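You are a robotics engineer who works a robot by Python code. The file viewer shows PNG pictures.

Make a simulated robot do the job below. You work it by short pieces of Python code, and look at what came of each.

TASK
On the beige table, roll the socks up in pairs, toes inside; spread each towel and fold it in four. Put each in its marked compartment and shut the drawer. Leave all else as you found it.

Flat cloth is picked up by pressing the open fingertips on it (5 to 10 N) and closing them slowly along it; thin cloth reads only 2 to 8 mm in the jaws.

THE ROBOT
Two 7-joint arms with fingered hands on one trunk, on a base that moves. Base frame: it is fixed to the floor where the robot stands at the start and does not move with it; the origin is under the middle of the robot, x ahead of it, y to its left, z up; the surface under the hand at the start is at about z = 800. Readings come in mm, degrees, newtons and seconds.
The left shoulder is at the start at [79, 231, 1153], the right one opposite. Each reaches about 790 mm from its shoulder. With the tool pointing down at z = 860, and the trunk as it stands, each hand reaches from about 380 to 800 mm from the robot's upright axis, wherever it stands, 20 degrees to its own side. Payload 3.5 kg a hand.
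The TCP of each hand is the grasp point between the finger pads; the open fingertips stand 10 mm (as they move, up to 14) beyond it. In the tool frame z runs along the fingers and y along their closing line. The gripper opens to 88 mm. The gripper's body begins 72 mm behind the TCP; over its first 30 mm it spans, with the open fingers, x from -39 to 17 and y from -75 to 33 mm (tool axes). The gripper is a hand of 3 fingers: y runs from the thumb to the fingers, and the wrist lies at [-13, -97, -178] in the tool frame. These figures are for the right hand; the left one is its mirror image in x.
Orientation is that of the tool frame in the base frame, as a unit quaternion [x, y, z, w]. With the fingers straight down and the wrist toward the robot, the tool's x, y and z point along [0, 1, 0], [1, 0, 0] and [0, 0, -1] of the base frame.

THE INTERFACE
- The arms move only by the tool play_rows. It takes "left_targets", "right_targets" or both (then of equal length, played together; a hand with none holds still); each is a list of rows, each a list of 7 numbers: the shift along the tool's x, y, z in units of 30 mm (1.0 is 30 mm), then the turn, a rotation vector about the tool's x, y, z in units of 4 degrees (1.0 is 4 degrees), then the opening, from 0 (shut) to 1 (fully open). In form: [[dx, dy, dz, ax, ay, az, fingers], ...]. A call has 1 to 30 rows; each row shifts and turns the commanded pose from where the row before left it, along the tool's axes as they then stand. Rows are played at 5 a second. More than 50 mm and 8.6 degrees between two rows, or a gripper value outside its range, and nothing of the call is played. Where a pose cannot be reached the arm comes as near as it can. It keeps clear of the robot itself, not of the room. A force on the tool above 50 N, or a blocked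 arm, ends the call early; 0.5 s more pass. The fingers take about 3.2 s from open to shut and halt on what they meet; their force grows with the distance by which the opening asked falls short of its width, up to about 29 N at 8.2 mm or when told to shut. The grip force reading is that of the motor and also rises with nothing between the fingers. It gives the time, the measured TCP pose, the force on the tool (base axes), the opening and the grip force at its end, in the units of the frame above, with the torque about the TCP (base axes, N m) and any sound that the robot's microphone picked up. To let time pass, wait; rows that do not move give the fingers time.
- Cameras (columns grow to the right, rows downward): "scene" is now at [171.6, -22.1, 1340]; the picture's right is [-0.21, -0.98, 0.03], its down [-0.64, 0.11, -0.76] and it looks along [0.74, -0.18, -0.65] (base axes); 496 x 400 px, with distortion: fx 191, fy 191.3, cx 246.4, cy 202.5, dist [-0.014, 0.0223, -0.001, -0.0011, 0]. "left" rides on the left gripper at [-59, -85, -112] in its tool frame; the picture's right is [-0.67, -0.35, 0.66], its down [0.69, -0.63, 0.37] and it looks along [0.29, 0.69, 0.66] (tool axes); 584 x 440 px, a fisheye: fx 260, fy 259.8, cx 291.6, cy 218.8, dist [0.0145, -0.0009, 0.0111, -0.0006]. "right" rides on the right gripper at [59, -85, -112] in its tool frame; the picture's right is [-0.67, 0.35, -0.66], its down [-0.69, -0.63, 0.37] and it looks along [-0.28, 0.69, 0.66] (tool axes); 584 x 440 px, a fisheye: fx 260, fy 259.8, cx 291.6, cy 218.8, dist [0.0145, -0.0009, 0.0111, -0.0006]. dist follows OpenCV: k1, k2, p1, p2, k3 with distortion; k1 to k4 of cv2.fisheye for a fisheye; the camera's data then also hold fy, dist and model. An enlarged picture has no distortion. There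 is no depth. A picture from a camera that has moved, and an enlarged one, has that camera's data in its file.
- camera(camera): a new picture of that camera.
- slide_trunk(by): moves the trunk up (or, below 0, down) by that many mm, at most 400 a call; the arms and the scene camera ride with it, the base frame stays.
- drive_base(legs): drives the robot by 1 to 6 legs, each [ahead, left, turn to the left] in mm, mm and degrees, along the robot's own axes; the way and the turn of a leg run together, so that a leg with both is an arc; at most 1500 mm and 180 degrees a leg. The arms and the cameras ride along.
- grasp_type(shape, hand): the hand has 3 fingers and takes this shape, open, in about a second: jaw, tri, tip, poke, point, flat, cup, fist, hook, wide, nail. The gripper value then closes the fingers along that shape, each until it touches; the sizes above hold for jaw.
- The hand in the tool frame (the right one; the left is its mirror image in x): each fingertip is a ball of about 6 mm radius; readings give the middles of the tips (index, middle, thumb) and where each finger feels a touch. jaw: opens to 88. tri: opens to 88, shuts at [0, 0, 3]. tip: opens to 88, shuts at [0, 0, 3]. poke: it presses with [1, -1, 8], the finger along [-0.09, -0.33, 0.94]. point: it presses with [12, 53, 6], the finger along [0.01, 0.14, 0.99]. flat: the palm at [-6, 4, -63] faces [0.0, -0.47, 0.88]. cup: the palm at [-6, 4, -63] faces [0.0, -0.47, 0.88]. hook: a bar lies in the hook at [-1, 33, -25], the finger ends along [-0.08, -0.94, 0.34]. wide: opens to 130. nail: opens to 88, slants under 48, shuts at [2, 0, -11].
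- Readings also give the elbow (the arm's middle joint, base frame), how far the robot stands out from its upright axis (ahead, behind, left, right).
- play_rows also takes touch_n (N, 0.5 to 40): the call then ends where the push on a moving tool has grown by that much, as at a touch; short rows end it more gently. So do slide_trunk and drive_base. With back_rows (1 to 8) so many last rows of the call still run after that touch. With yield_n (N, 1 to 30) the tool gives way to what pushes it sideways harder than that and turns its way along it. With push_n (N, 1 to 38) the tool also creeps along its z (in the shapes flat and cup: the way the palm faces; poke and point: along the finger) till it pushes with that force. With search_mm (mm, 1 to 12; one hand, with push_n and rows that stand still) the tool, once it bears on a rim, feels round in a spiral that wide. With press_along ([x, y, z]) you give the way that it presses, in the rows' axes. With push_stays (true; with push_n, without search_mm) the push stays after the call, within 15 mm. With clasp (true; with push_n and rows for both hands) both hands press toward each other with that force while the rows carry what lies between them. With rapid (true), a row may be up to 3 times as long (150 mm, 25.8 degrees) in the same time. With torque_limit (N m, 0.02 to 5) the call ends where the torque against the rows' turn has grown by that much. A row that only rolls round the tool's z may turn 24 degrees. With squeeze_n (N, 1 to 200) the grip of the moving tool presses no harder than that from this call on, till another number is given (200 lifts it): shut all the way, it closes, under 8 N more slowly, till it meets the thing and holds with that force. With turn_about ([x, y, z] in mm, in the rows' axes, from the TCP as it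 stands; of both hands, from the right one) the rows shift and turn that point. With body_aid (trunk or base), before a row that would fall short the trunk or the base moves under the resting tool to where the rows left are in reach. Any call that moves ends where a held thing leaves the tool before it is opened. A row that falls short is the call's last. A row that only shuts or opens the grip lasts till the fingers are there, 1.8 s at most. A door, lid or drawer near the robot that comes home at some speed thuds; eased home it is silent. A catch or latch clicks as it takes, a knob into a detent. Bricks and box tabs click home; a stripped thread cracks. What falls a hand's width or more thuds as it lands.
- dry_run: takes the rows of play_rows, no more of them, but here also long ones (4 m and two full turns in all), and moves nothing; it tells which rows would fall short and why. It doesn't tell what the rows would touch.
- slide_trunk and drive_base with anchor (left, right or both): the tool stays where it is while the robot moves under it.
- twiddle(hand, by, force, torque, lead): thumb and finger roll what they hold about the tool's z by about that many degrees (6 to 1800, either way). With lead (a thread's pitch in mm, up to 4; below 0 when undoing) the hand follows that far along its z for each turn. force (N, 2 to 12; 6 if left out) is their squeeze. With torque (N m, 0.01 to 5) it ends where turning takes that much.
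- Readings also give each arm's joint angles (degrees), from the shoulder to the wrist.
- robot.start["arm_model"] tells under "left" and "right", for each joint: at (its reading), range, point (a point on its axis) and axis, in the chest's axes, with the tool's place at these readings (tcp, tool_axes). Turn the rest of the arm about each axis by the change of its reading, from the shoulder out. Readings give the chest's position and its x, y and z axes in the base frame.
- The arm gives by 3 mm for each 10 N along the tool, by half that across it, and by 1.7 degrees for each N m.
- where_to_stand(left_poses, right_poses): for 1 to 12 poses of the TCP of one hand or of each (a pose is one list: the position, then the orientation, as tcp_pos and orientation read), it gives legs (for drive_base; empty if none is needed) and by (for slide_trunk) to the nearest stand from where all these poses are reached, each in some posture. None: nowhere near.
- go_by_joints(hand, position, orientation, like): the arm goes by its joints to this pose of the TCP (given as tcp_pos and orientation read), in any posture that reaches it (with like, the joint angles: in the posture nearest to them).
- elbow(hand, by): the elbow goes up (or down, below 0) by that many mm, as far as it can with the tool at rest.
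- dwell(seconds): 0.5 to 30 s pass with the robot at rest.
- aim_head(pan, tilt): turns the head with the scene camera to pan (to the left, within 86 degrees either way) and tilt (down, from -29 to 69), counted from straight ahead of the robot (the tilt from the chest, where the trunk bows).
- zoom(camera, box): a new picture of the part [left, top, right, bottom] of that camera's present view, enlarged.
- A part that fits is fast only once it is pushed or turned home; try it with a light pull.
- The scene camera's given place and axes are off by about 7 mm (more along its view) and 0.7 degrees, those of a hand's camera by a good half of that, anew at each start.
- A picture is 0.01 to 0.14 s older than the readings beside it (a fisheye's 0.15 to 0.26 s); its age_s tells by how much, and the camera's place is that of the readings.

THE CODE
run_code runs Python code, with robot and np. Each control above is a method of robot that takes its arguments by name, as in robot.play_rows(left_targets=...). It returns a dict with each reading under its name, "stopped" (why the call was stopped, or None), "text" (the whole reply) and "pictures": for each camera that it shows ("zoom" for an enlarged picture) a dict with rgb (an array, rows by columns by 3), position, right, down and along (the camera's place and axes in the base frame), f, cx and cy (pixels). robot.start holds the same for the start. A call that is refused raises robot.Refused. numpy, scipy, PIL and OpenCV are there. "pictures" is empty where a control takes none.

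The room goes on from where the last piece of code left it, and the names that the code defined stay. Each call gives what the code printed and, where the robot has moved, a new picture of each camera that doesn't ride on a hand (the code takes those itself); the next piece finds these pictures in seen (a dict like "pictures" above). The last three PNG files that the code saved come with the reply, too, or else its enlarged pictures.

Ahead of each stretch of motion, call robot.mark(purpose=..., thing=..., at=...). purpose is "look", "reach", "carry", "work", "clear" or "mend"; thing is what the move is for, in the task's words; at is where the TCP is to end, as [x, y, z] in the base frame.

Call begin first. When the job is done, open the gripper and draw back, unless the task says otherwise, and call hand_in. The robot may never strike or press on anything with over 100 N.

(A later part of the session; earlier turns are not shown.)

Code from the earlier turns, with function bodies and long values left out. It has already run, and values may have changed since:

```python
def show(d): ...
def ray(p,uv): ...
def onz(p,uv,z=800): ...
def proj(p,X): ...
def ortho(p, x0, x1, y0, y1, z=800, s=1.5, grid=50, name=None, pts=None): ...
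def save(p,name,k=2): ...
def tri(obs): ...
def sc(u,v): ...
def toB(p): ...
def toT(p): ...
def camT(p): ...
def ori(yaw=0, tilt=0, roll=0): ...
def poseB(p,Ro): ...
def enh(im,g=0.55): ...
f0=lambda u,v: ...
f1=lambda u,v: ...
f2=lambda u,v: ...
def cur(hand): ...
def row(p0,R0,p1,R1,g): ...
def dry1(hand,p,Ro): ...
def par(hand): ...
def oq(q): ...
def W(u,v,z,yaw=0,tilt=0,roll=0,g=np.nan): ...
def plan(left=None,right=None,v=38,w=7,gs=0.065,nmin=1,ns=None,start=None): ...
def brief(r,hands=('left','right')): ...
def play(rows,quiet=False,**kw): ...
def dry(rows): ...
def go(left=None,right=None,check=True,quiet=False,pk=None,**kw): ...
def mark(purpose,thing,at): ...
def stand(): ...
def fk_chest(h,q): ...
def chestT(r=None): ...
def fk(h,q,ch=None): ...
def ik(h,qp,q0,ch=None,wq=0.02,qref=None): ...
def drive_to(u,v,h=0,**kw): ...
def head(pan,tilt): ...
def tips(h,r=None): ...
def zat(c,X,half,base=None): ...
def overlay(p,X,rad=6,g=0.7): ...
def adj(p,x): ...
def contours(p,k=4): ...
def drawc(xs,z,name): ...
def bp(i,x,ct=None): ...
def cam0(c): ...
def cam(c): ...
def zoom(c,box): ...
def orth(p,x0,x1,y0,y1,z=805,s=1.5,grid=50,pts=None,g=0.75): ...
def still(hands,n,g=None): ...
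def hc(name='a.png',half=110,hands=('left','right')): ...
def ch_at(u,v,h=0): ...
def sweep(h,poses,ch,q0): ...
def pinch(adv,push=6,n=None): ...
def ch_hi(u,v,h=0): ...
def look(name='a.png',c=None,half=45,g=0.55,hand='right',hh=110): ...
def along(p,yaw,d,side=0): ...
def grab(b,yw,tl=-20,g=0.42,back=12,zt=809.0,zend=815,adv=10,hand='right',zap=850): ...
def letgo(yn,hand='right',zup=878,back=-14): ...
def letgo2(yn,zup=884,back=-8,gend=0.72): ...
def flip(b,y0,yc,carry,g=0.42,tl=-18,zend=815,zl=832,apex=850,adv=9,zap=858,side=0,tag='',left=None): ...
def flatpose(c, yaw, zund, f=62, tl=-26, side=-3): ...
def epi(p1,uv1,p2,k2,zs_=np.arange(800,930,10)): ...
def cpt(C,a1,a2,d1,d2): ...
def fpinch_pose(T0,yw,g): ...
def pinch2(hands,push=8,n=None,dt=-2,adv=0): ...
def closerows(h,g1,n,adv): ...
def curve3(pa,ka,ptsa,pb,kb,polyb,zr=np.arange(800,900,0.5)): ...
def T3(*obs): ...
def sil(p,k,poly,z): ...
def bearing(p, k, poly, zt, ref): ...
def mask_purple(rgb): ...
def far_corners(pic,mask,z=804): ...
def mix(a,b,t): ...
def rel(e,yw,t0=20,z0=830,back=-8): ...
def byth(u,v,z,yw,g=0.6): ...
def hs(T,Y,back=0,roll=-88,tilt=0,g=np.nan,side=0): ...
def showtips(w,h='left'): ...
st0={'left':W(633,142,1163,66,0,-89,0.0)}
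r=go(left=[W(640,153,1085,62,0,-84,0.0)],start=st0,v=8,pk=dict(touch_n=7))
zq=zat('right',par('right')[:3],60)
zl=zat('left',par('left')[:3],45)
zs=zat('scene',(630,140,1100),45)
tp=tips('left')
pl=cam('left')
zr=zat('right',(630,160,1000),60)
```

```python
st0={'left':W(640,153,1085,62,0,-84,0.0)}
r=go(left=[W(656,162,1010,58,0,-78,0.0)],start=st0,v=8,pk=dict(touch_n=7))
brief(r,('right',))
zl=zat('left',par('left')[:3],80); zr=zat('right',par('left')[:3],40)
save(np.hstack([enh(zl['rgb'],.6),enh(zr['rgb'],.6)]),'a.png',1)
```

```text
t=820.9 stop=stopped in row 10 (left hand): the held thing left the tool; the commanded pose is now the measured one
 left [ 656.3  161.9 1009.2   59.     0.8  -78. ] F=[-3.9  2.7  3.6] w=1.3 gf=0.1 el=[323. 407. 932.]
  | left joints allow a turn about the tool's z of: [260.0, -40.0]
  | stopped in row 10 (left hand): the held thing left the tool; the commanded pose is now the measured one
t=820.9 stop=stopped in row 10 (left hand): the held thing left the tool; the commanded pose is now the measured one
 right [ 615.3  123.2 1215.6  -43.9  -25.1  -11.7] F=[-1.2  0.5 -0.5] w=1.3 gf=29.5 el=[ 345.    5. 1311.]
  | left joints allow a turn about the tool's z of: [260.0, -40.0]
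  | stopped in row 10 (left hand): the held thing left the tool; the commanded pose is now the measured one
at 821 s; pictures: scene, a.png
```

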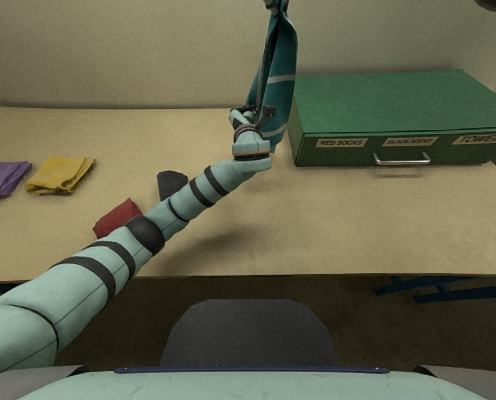

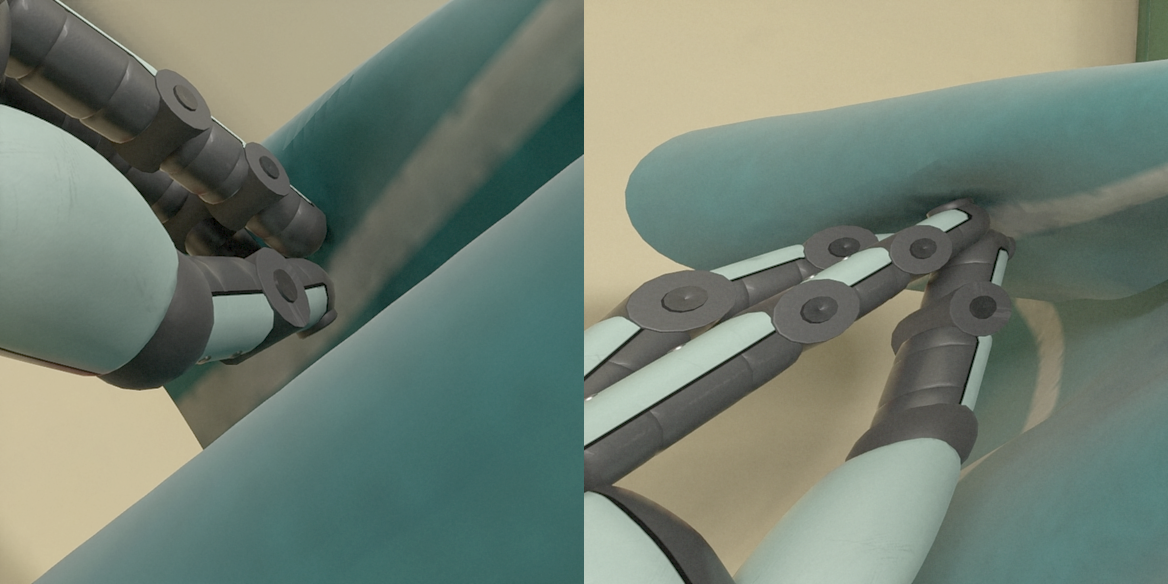

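```python
mark('mend','teal towel corner',(630,165,985))
r=go(left=[W(610,190,995,58,0,-76,0.45),W(572,205,990,56,0,-76,0.9)],v=[16,16],gs=0.09,pk=dict(squeeze_n=200))
zl=zat('left',(625,150,980),100); zr=zat('right',(620,150,980),45); zs=zat('scene',(620,140,990),42)
save(enh(zl['rgb'],.6),'l.png',1.5); save(enh(zr['rgb'],.6),'r.png',1.5); save(enh(zs['rgb'],.6),'z.png',2)
```

```text
t=824.1 stop=None
 left [572.  205.7 990.2  55.6  -0.5 -75.9] F=[0.3 1.6 3.1] w=64.0 gf=0.0 el=[257. 442. 875.]
  | left joints allow a turn about the tool's z of: [320.0, -30.0]
at 825 s; pictures: scene, l.png, r.png, z.png
```

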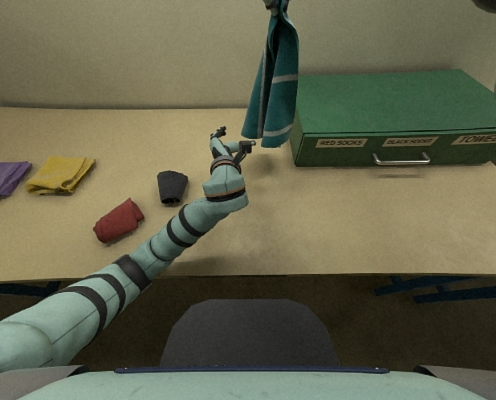

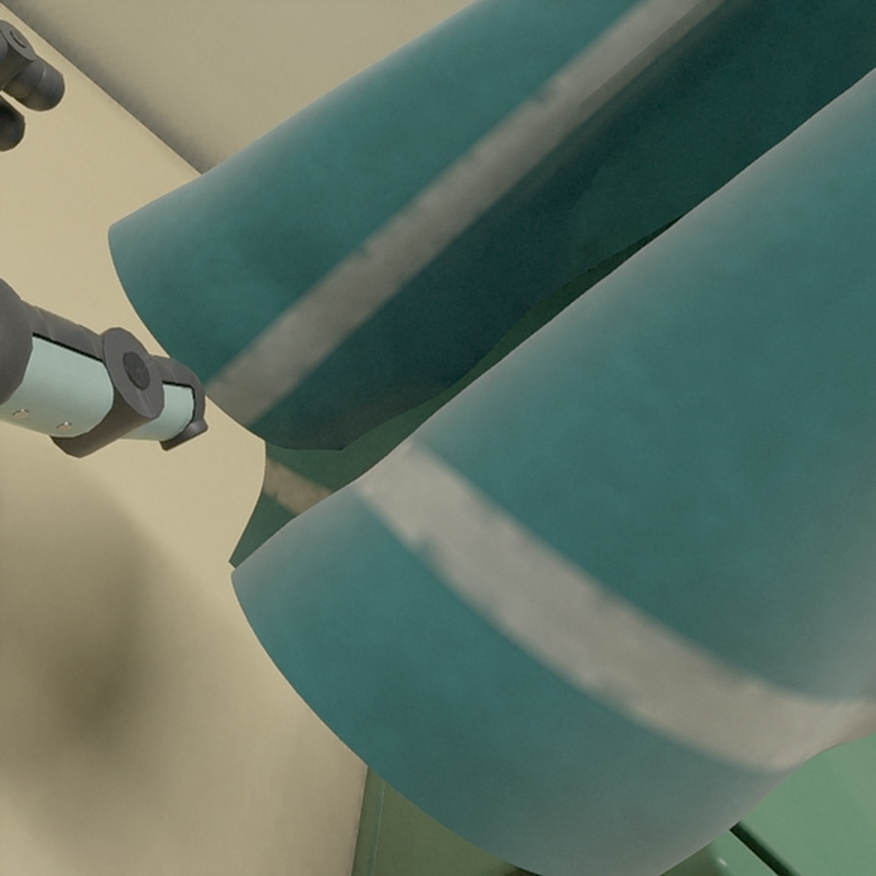

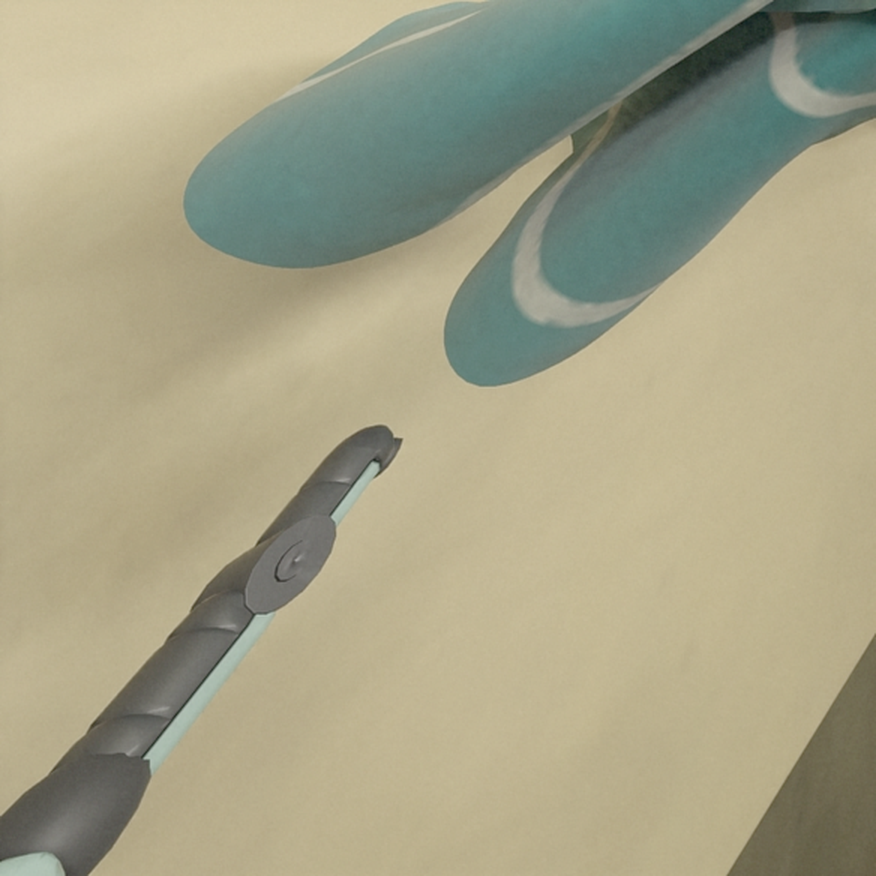

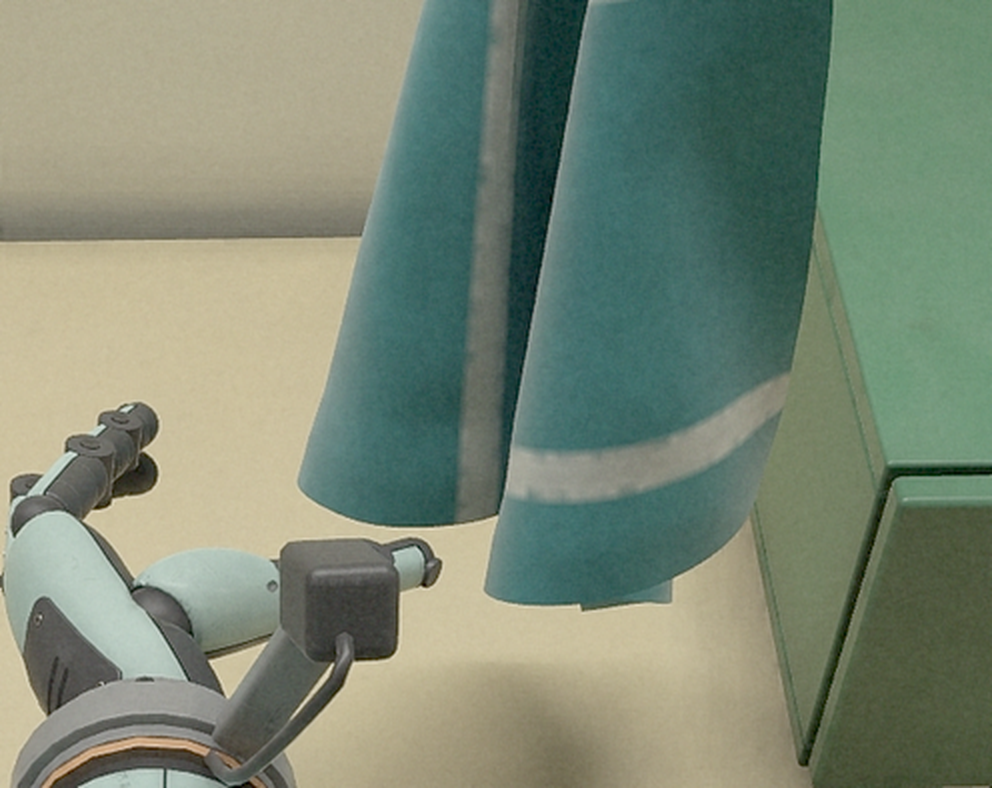

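```python
mark('mend','teal towel: turn its other corner to the left hand',(570,100,1215))
Rw=[W(595,110,1215,20,-24,-6),W(565,100,1215,88,-20,0)]
Lw=[W(565,265,1015,42,0,-72,0.7),W(560,295,1020,30,0,-70,0.55)]
print(dry(plan(right=Rw,left=Lw)))
r=go(right=Rw,left=Lw,w=7.5)
ps=cam('scene'); save(ps,'s.png',2)
zs=zat('scene',(565,110,1020),70); save(enh(zs['rgb'],.6),'z.png',2)
zl=zat('left',(565,110,1000),100); save(enh(zl['rgb'],.6),'l.png',1.5)
```

```text
(True, 'every row is in reach')
t=829.2 stop=None
 left [ 560.2  295.  1019.6   30.2    0.2  -70.1] F=[-2.1  1.4  1.4] w=48.4 gf=0.0 el=[236. 588. 921.]
 right [ 564.6   99.6 1214.5   87.8  -20.1   -0.2] F=[ 1.8 -1.4  1. ] w=0.0 gf=28.8 el=[ 367. -177. 1186.]
  | left joints allow a turn about the tool's z of: [330.0, -40.0]
  | right joints allow a turn about the tool's z of: [160.0, -20.0]
at 831 s; pictures: scene, s.png, z.png, l.png
```

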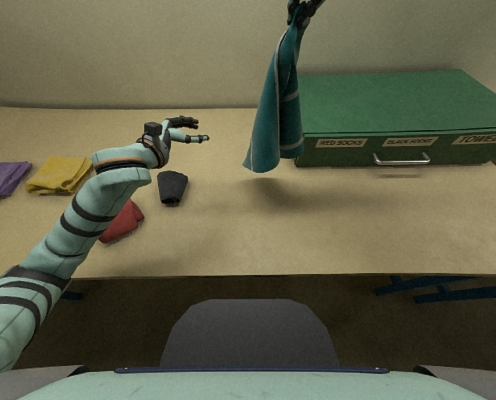

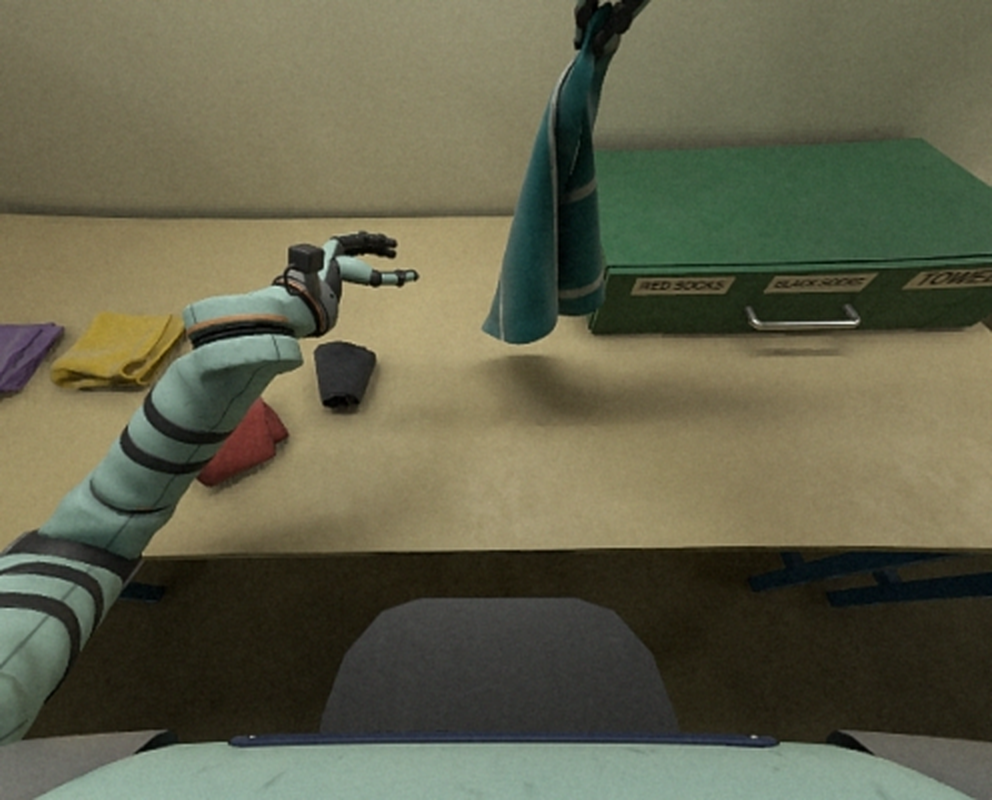

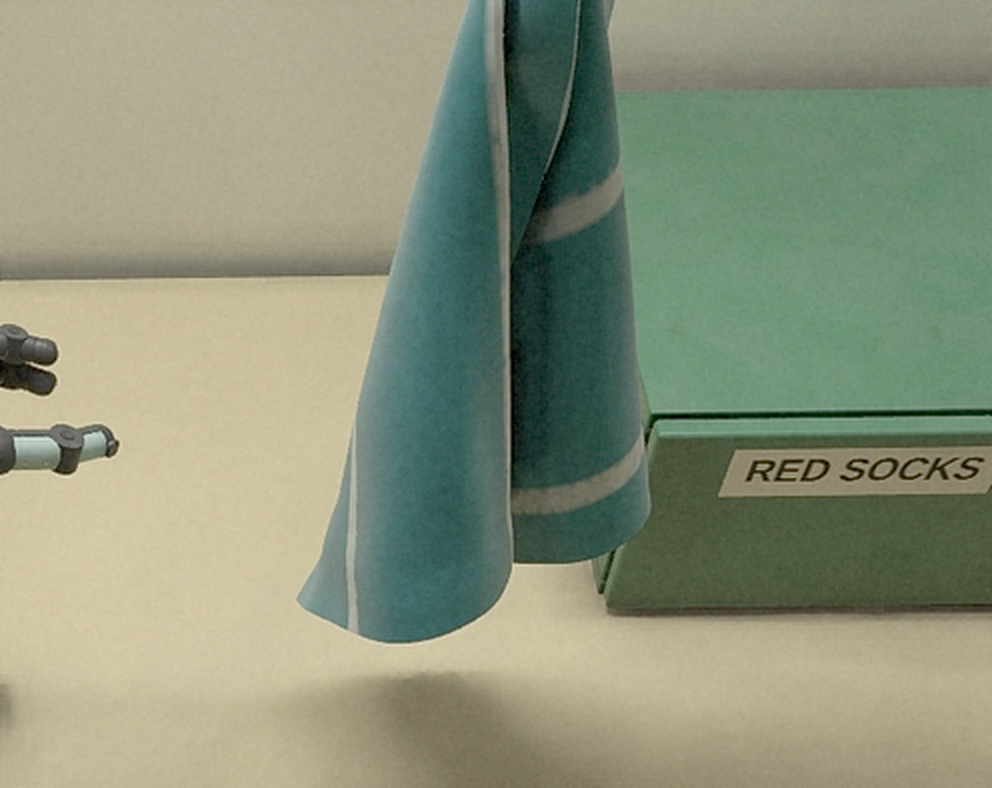

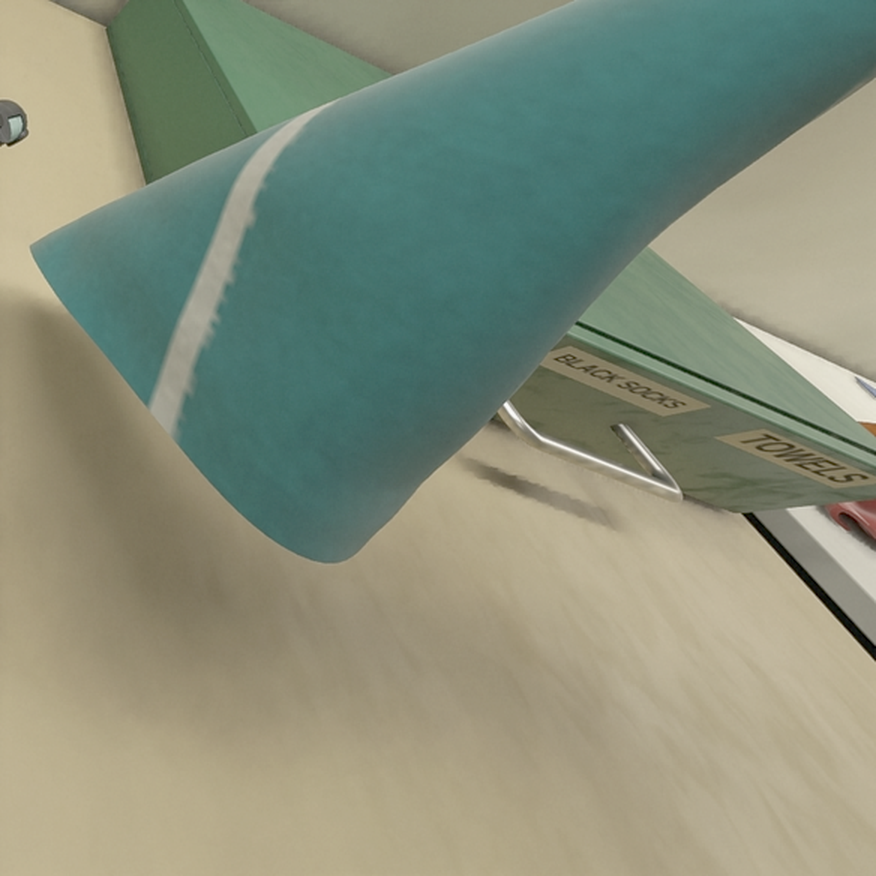

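```python
pr=cam('right'); save(enh(pr['rgb'],.6),'r.png',1.5)
zq=zat('right',par('right')[:3],70); save(enh(zq['rgb'],.6),'b.png',1.5)
pl=cam('left'); save(enh(pl['rgb'],.6),'l.png',1.5)
```

```text
at 832 s; pictures: r.png, b.png, l.png
```

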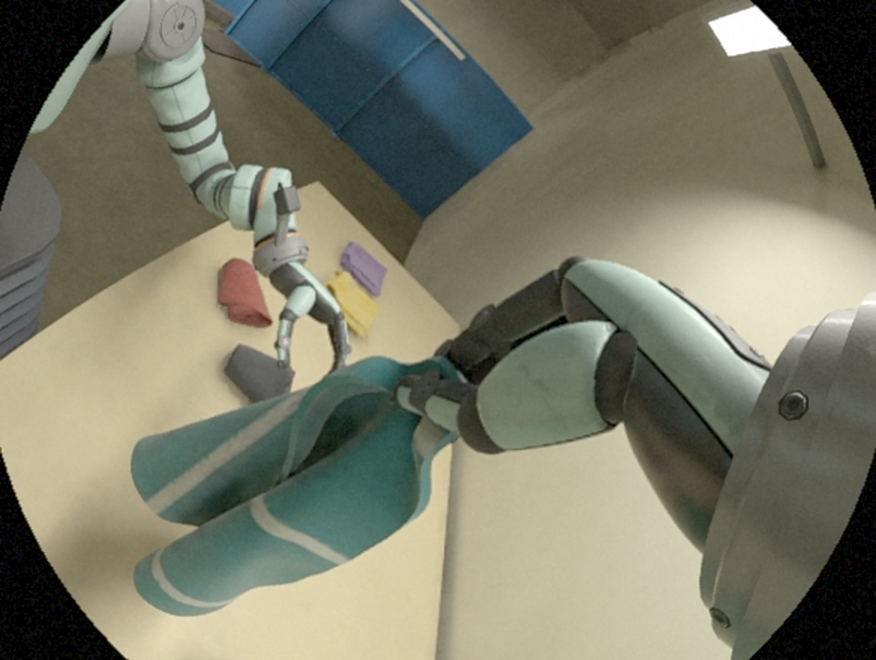

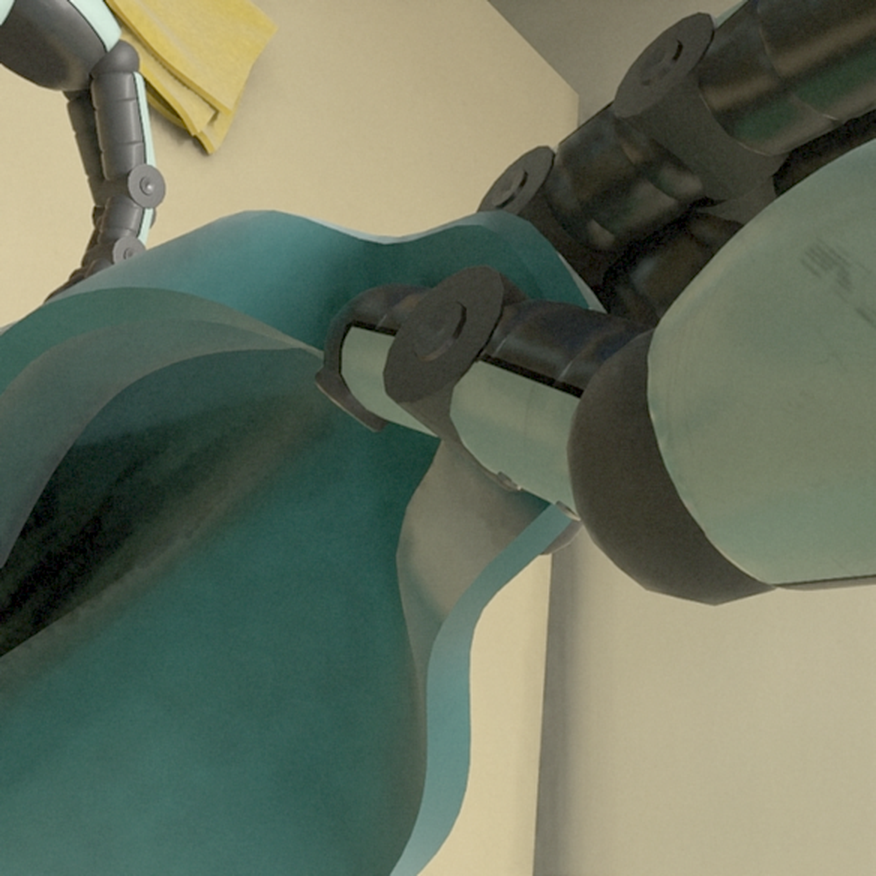

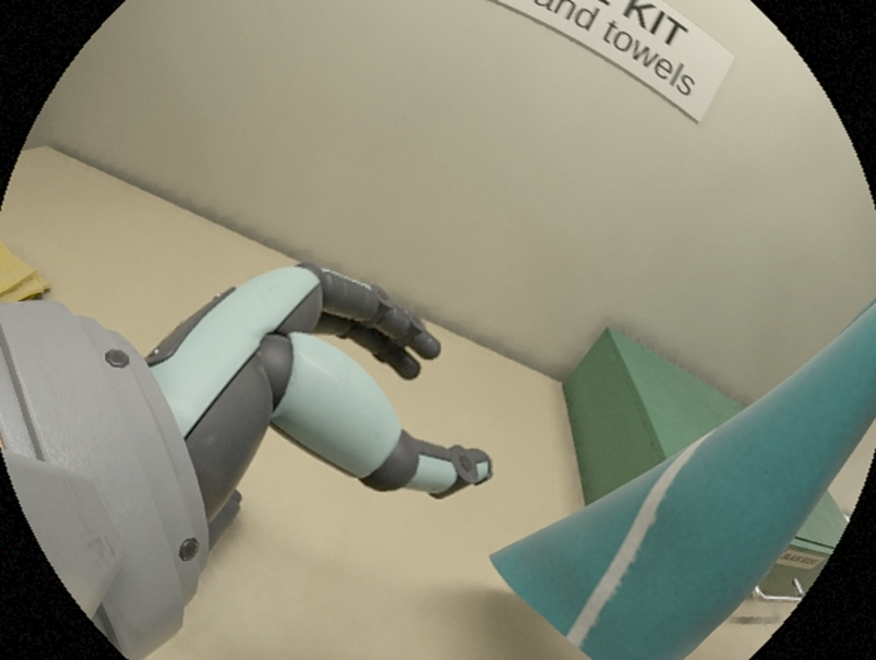

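```python
mark('mend','teal towel corner',(590,170,990))
Rw=[W(600,105,1235,15,-25,0)]
Lw=[W(535,275,1020,30,0,-72,0.8)]
print(dry(plan(right=Rw,left=Lw)))
r=go(right=Rw,left=Lw,w=7)
zs=zat('scene',(590,140,1020),55); save(enh(zs['rgb'],.6),'z.png',2)
zl=zat('left',(590,150,1010),110); save(enh(zl['rgb'],.6),'l.png',1.5)
zr=zat('right',(590,150,1010),60); save(enh(zr['rgb'],.6),'r.png',1.5)
```

```text
(True, 'every row is in reach')
t=834.2 stop=None
 left [ 535.3  275.3 1020.1   30.7    0.6  -71.8] F=[-1.1  3.6  2.7] w=71.5 gf=0.0 el=[229. 574. 906.]
 right [ 599.7  105.2 1235.7   15.   -24.9   -0.3] F=[ 0.6 -0.7 -0.9] w=0.0 gf=28.7 el=[ 337. -196. 1254.]
  | left joints allow a turn about the tool's z of: [320.0, -40.0]
  | right joints allow a turn about the tool's z of: [100.0, -120.0]
at 836 s; pictures: scene, z.png, l.png, r.png
```

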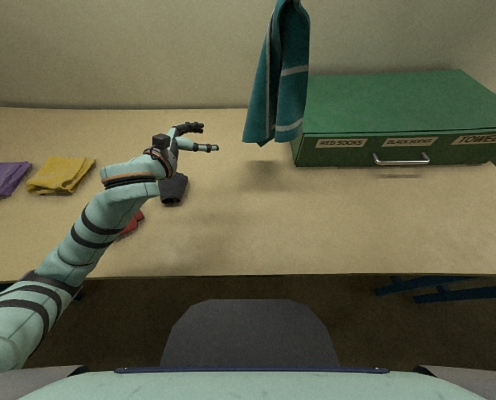

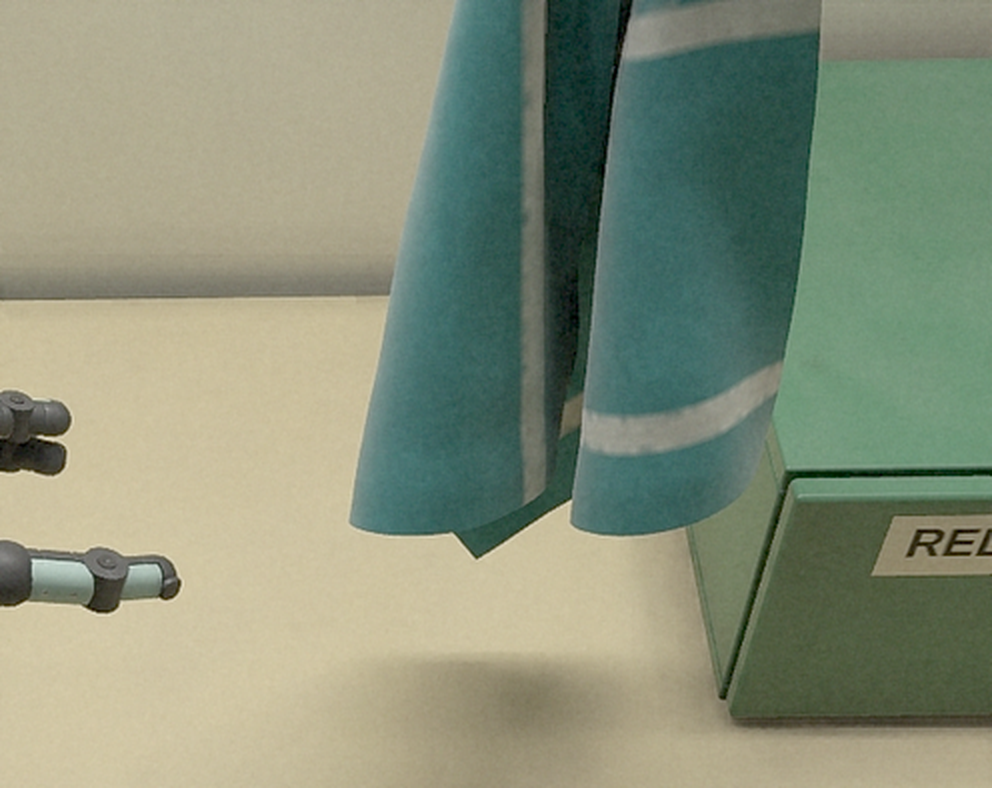

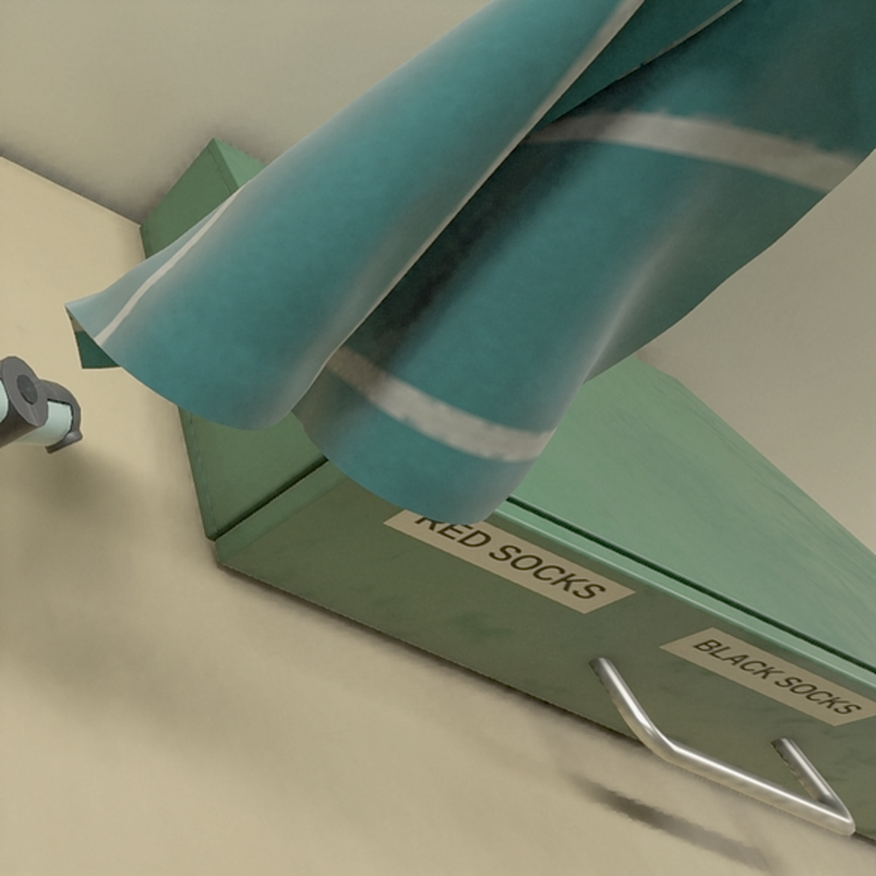

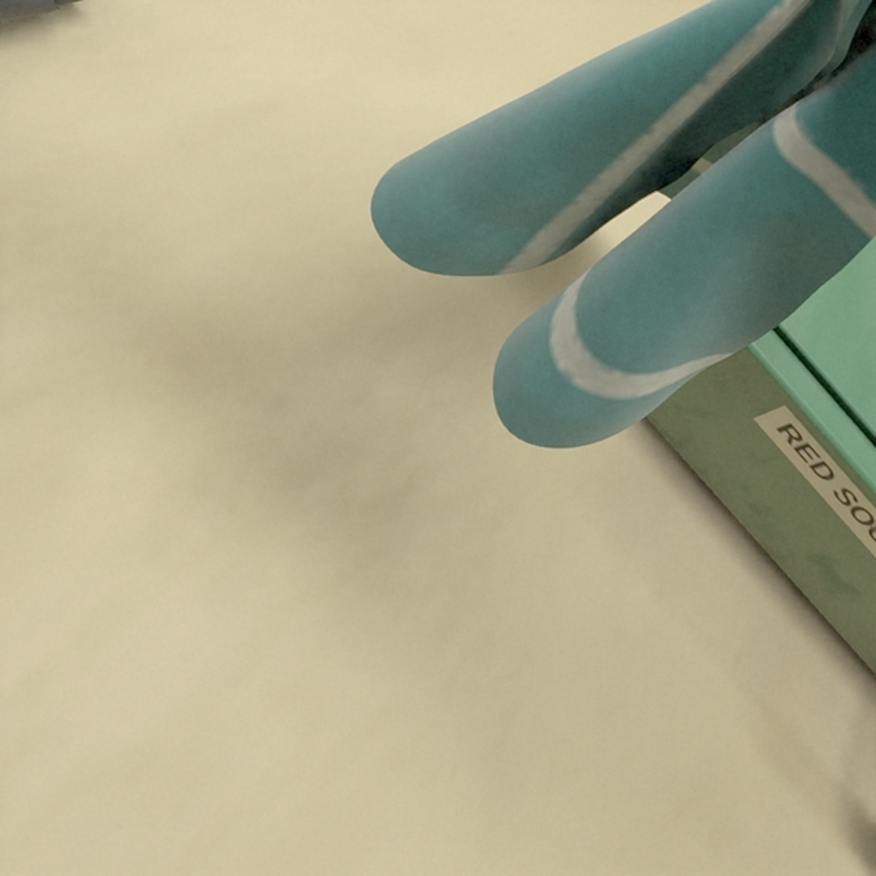

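```python
print('stripe end'); S3=T3((zs,2,(533,499)),(zr,1.5,(517,271)))
rimr=[(655,192),(610,222),(570,252),(517,271),(470,276),(430,272),(395,255),(375,230),(371,208)]
rim=curve3(zr,1.5,rimr,zs,2,[(575,370),(560,430),(548,488),(533,499),(510,515),(480,528),(440,535),(400,536),(365,531),(349,524)],zr=np.arange(940,1060,.5))
print((proj(zl,rim)*1.5).round())
riml=[(292,410),(275,426),(250,431),(220,425),(180,405),(140,378),(105,345),(80,322),(66,305)]
rim2=curve3(zl,1.5,riml,zs,2,[(510,515),(480,528),(440,535),(400,536),(365,531),(349,524),(352,510),(380,490)],zr=np.arange(900,1060,.5))
print((proj(zr,rim2)*1.5).round())
print('right tube'); T3((zs,2,(600,437)),(zl,1.5,(470,435)),(zr,1.5,(562,345)))
print('G4'); T3((zs,2,(477,558)),(zl,1.5,(82,368)))
```

```text
stripe end
[571.7 126.1 992.1] [0.4 0.4]
(655, 192) [618.4 110.9 999. ] 0.1
(610, 222) [ 594.6  115.6 1009. ] 0.0
(570, 252) [ 569.8  118.8 1034.5] 0.1
(517, 271) [571.2 125.7 993.5] 0.2
(470, 276) [562.  136.2 993. ] 0.4
(430, 272) [555.9 146.8 993. ] 0.3
(395, 255) [552.8 159.6 993. ] 0.2
(375, 230) [553.5 171.6 992. ] 0.5
(371, 208) [556.5 179.7 990.5] 0.2
[[315. 331.]
 [347. 356.]
 [428. 364.]
 [322. 419.]
 [307. 431.]
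 [288. 435.]
 [260. 429.]
 [228. 415.]
 [203. 401.]]
(292, 410) [ 524.6  188.9 1028.5] 0.2
(275, 426) [ 521.4  191.9 1024. ] 0.2
(250, 431) [ 540.5  175.  1001.5] 3.1
(220, 425) [549.3 175.1 990.5] 11.3
(180, 405) [567.9 174.7 974. ] 12.6
(140, 378) [595.6 173.7 953. ] 7.2
(105, 345) [604.4 190.9 954. ] 0.1
(80, 322) [630.2 192.8 938.5] 0.1
(66, 305) [662.1 188.2 919. ] 0.2
[[227. 235.]
 [195. 244.]
 [321. 249.]
 [350. 235.]
 [408. 207.]
 [476. 173.]
 [477. 131.]
 [523. 106.]
 [575.  90.]]
right tube
[ 556.9  101.9 1026.6] [6.8 1.7 6.4]
G4
[700.2 132.2 849.9] [3.2 3.2]
at 836 s; pictures: none, as the robot has not moved
```

```python
Y,ro=68,-74
T=(585,158,1018)
L=[hs((T[0]+5,T[1]+22,T[2]),58,75,roll=ro,g=0.85),hs(T,Y,45,roll=ro,g=0.85),hs(T,Y,0,roll=ro,g=0.85)]
for w in L: print(w.round(1),showtips(w)[[0,2]])
print(dry(plan(left=L,v=[25,15,12])))
```

```text
[ 528.9  218.2 1038.7   58.     0.   -74.     0.8] [[ 555.1  253.  1042.8]
 [ 507.5  180.4 1038.1]]
[ 544.9  174.2 1030.4   68.     0.   -74.     0.8] [[ 564.7  213.  1034.5]
 [ 530.4  133.2 1029.9]]
[ 585.   158.  1018.    68.     0.   -74.     0.8] [[ 604.8  196.8 1022.1]
 [ 570.5  117.  1017.4]]
(True, 'every row is in reach')
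at 839 s; pictures: scene
```

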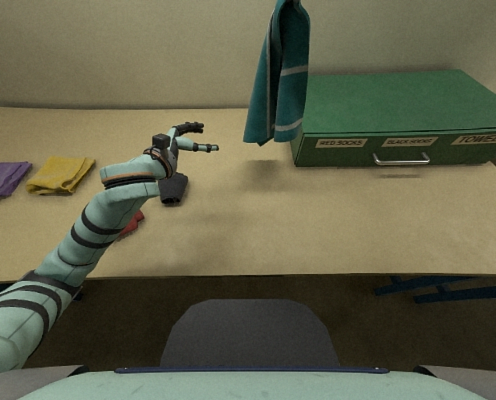

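```python
L[0][:3]+=[8,0,3]
r=go(left=L,v=[22,15,11])
zl=zat('left',T,100); zr=zat('right',T,55)
save(np.hstack([enh(zl['rgb'],.6),enh(zr['rgb'],.6)]),'a.png',1)
```

```text
t=842.7 stop=None
 left [ 584.4  156.8 1018.9   68.4    0.7  -74.1] F=[-3.3  1.   2.9] w=75.7 gf=0.0 el=[289. 359. 906.]
  | left joints allow a turn about the tool's z of: [250.0, -10.0]
at 843 s; pictures: scene, a.png
```

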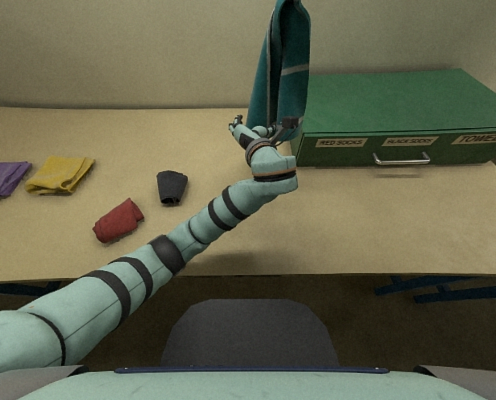

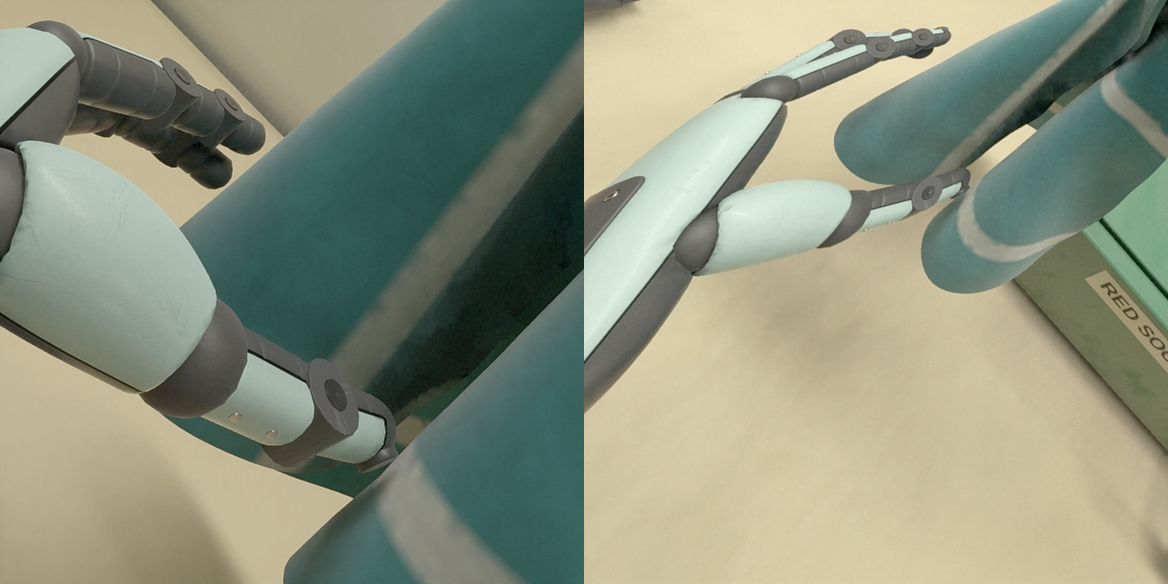

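```python
T2=(593,152,1016)
r=go(left=[hs(T2,Y,0,roll=ro,g=0.6),hs(T2,Y,0,roll=ro,g=0.0),hs(T2,Y,0,roll=ro,g=0.0)],gs=0.065,ns=[0,0,3])
zl=zat('left',T,100); zr=zat('right',T,55)
save(np.hstack([enh(zl['rgb'],.6),enh(zr['rgb'],.6)]),'a.png',1)
```

```text
t=847.6 stop=None
 left [ 592.4  152.7 1015.9   66.9   -1.2  -74. ] F=[-2.6  1.6  3.2] w=7.7 gf=29.0 el=[292. 356. 910.]
  | left_mean force: [-2.51, 1.97, 3.16]
  | right_mean force: [0.68, -1.17, -0.18]
  | left joints allow a turn about the tool's z of: [250.0, -10.0]
at 848 s; pictures: scene, a.png
```

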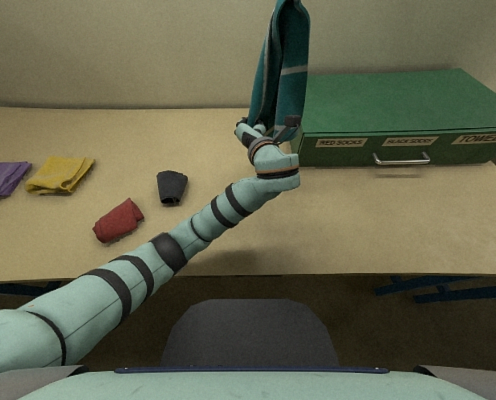

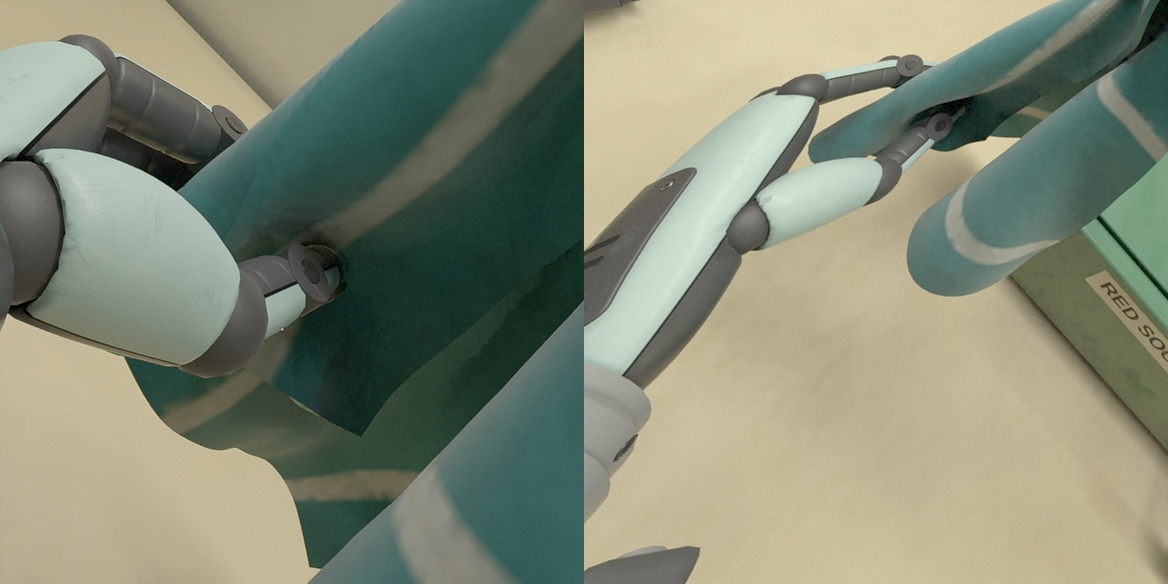

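```python
mark('work','teal towel: open it out between the hands',(660,300,1075))
Lw=[W(600,235,1035,35,-10,-55),W(655,300,1078,-8,-26,-20)]
Rw=[W(625,95,1205,14,-28,0),W(660,82,1150,12,-32,0)]
print(dry(plan(right=Rw,left=Lw)))
r=go(right=Rw,left=Lw,w=6.5)
ps=cam('scene'); save(ps,'s.png',2)
zs=zat('scene',(660,190,1000),75); save(enh(zs['rgb'],.6),'z.png',2)
hc('a.png',170)
```

```text
(True, 'every row is in reach')
t=852.1 stop=None
 left [ 655.4  299.2 1077.9   -8.1  -26.   -20. ] F=[-0.3  2.   2.2] w=3.5 gf=28.8 el=[ 345.  555. 1021.]
 right [ 659.7   83.3 1149.7   11.9  -32.1    0.2] F=[ 2.4  0.  -1.8] w=0.0 gf=29.2 el=[ 347. -211. 1191.]
  | left joints allow a turn about the tool's z of: [280.0, -70.0]
  | right joints allow a turn about the tool's z of: [70.0, -140.0]
at 854 s; pictures: scene, s.png, z.png, a.png
```

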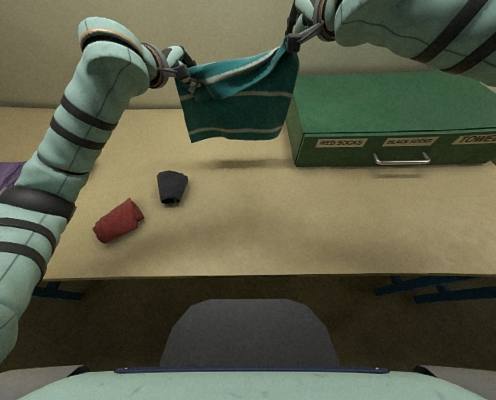

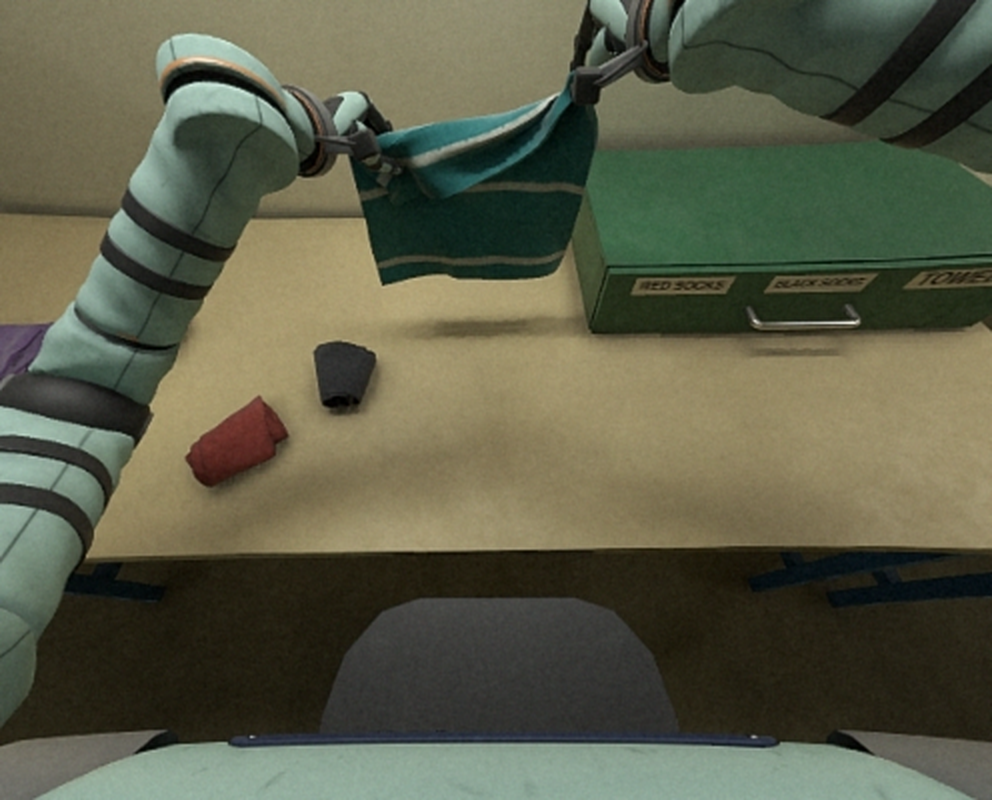

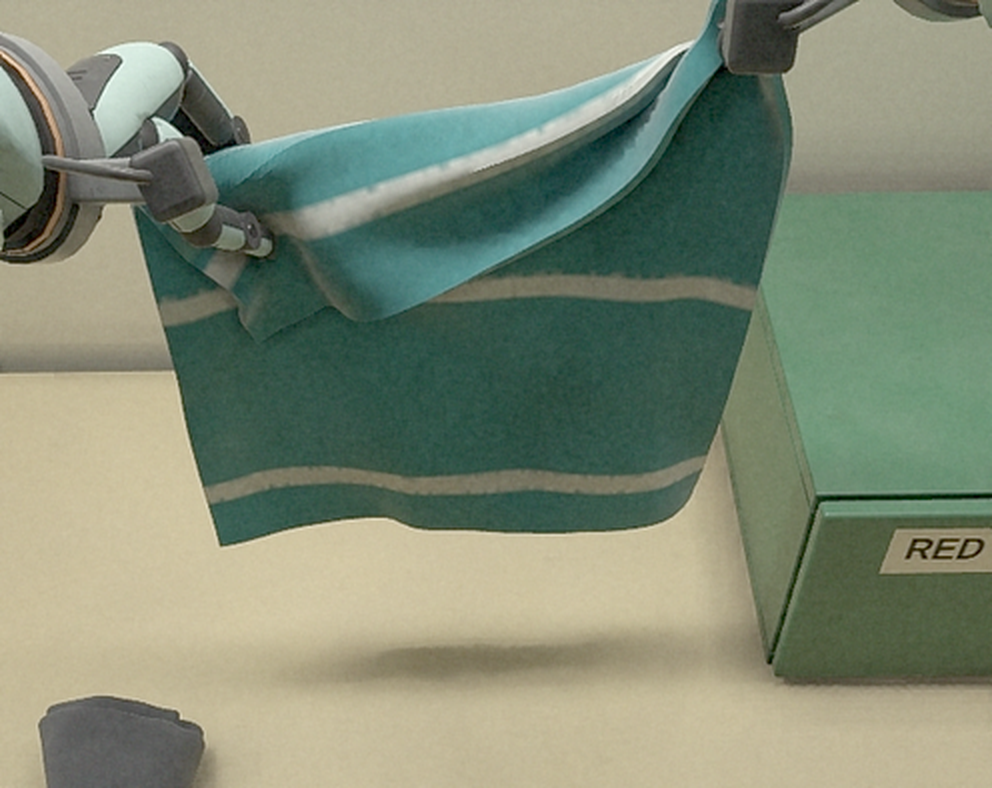

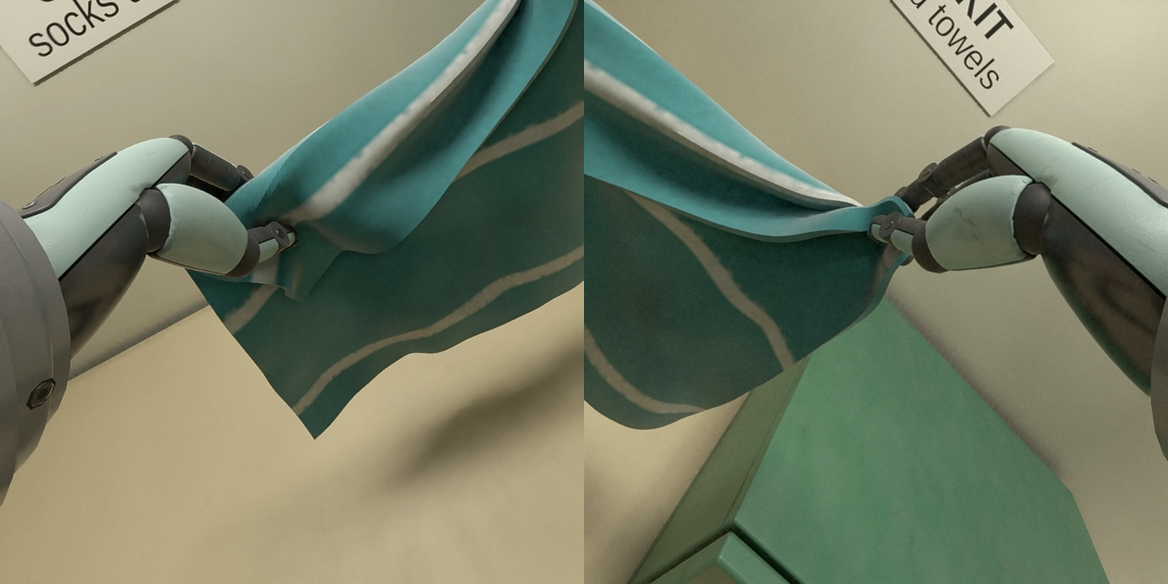

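```python
zl=zat('left',par('left')[:3],170); zr=zat('right',par('right')[:3],170)
T3((zs,2,(221,546)),(zl,1,(314,438)))
T3((zs,2,(165,312)),(zl,1,(230,328)))
T3((zs,2,(262,340)),(zl,1,(297,301)))
T3((zs,2,(752,298)),(zr,1,(790-584,366)))
T3((zs,2,(703,462)),(zr,1,(700-584,410)))
T3((zs,2,(665,522)),(zr,1,(640-584,429)))
T3((zs,2,(385,518)),(zl,1,(410,353)))
```

```text
[649.2 357.2 913.3] [1.5 1.5]
[ 629.   341.5 1063.7] [0.7 0.7]
[ 658.4  309.9 1031.9] [3.1 3.1]
[ 657.2   64.4 1051.1] [2.1 2.1]
[678.9  70.7 944.3] [0.6 0.6]
[667.9  90.4 910.9] [0. 0.]
[672.1 260.6 912.8] [0.9 0.9]
at 854 s; pictures: 2198_zoom.png, 2201_zoom.png
```

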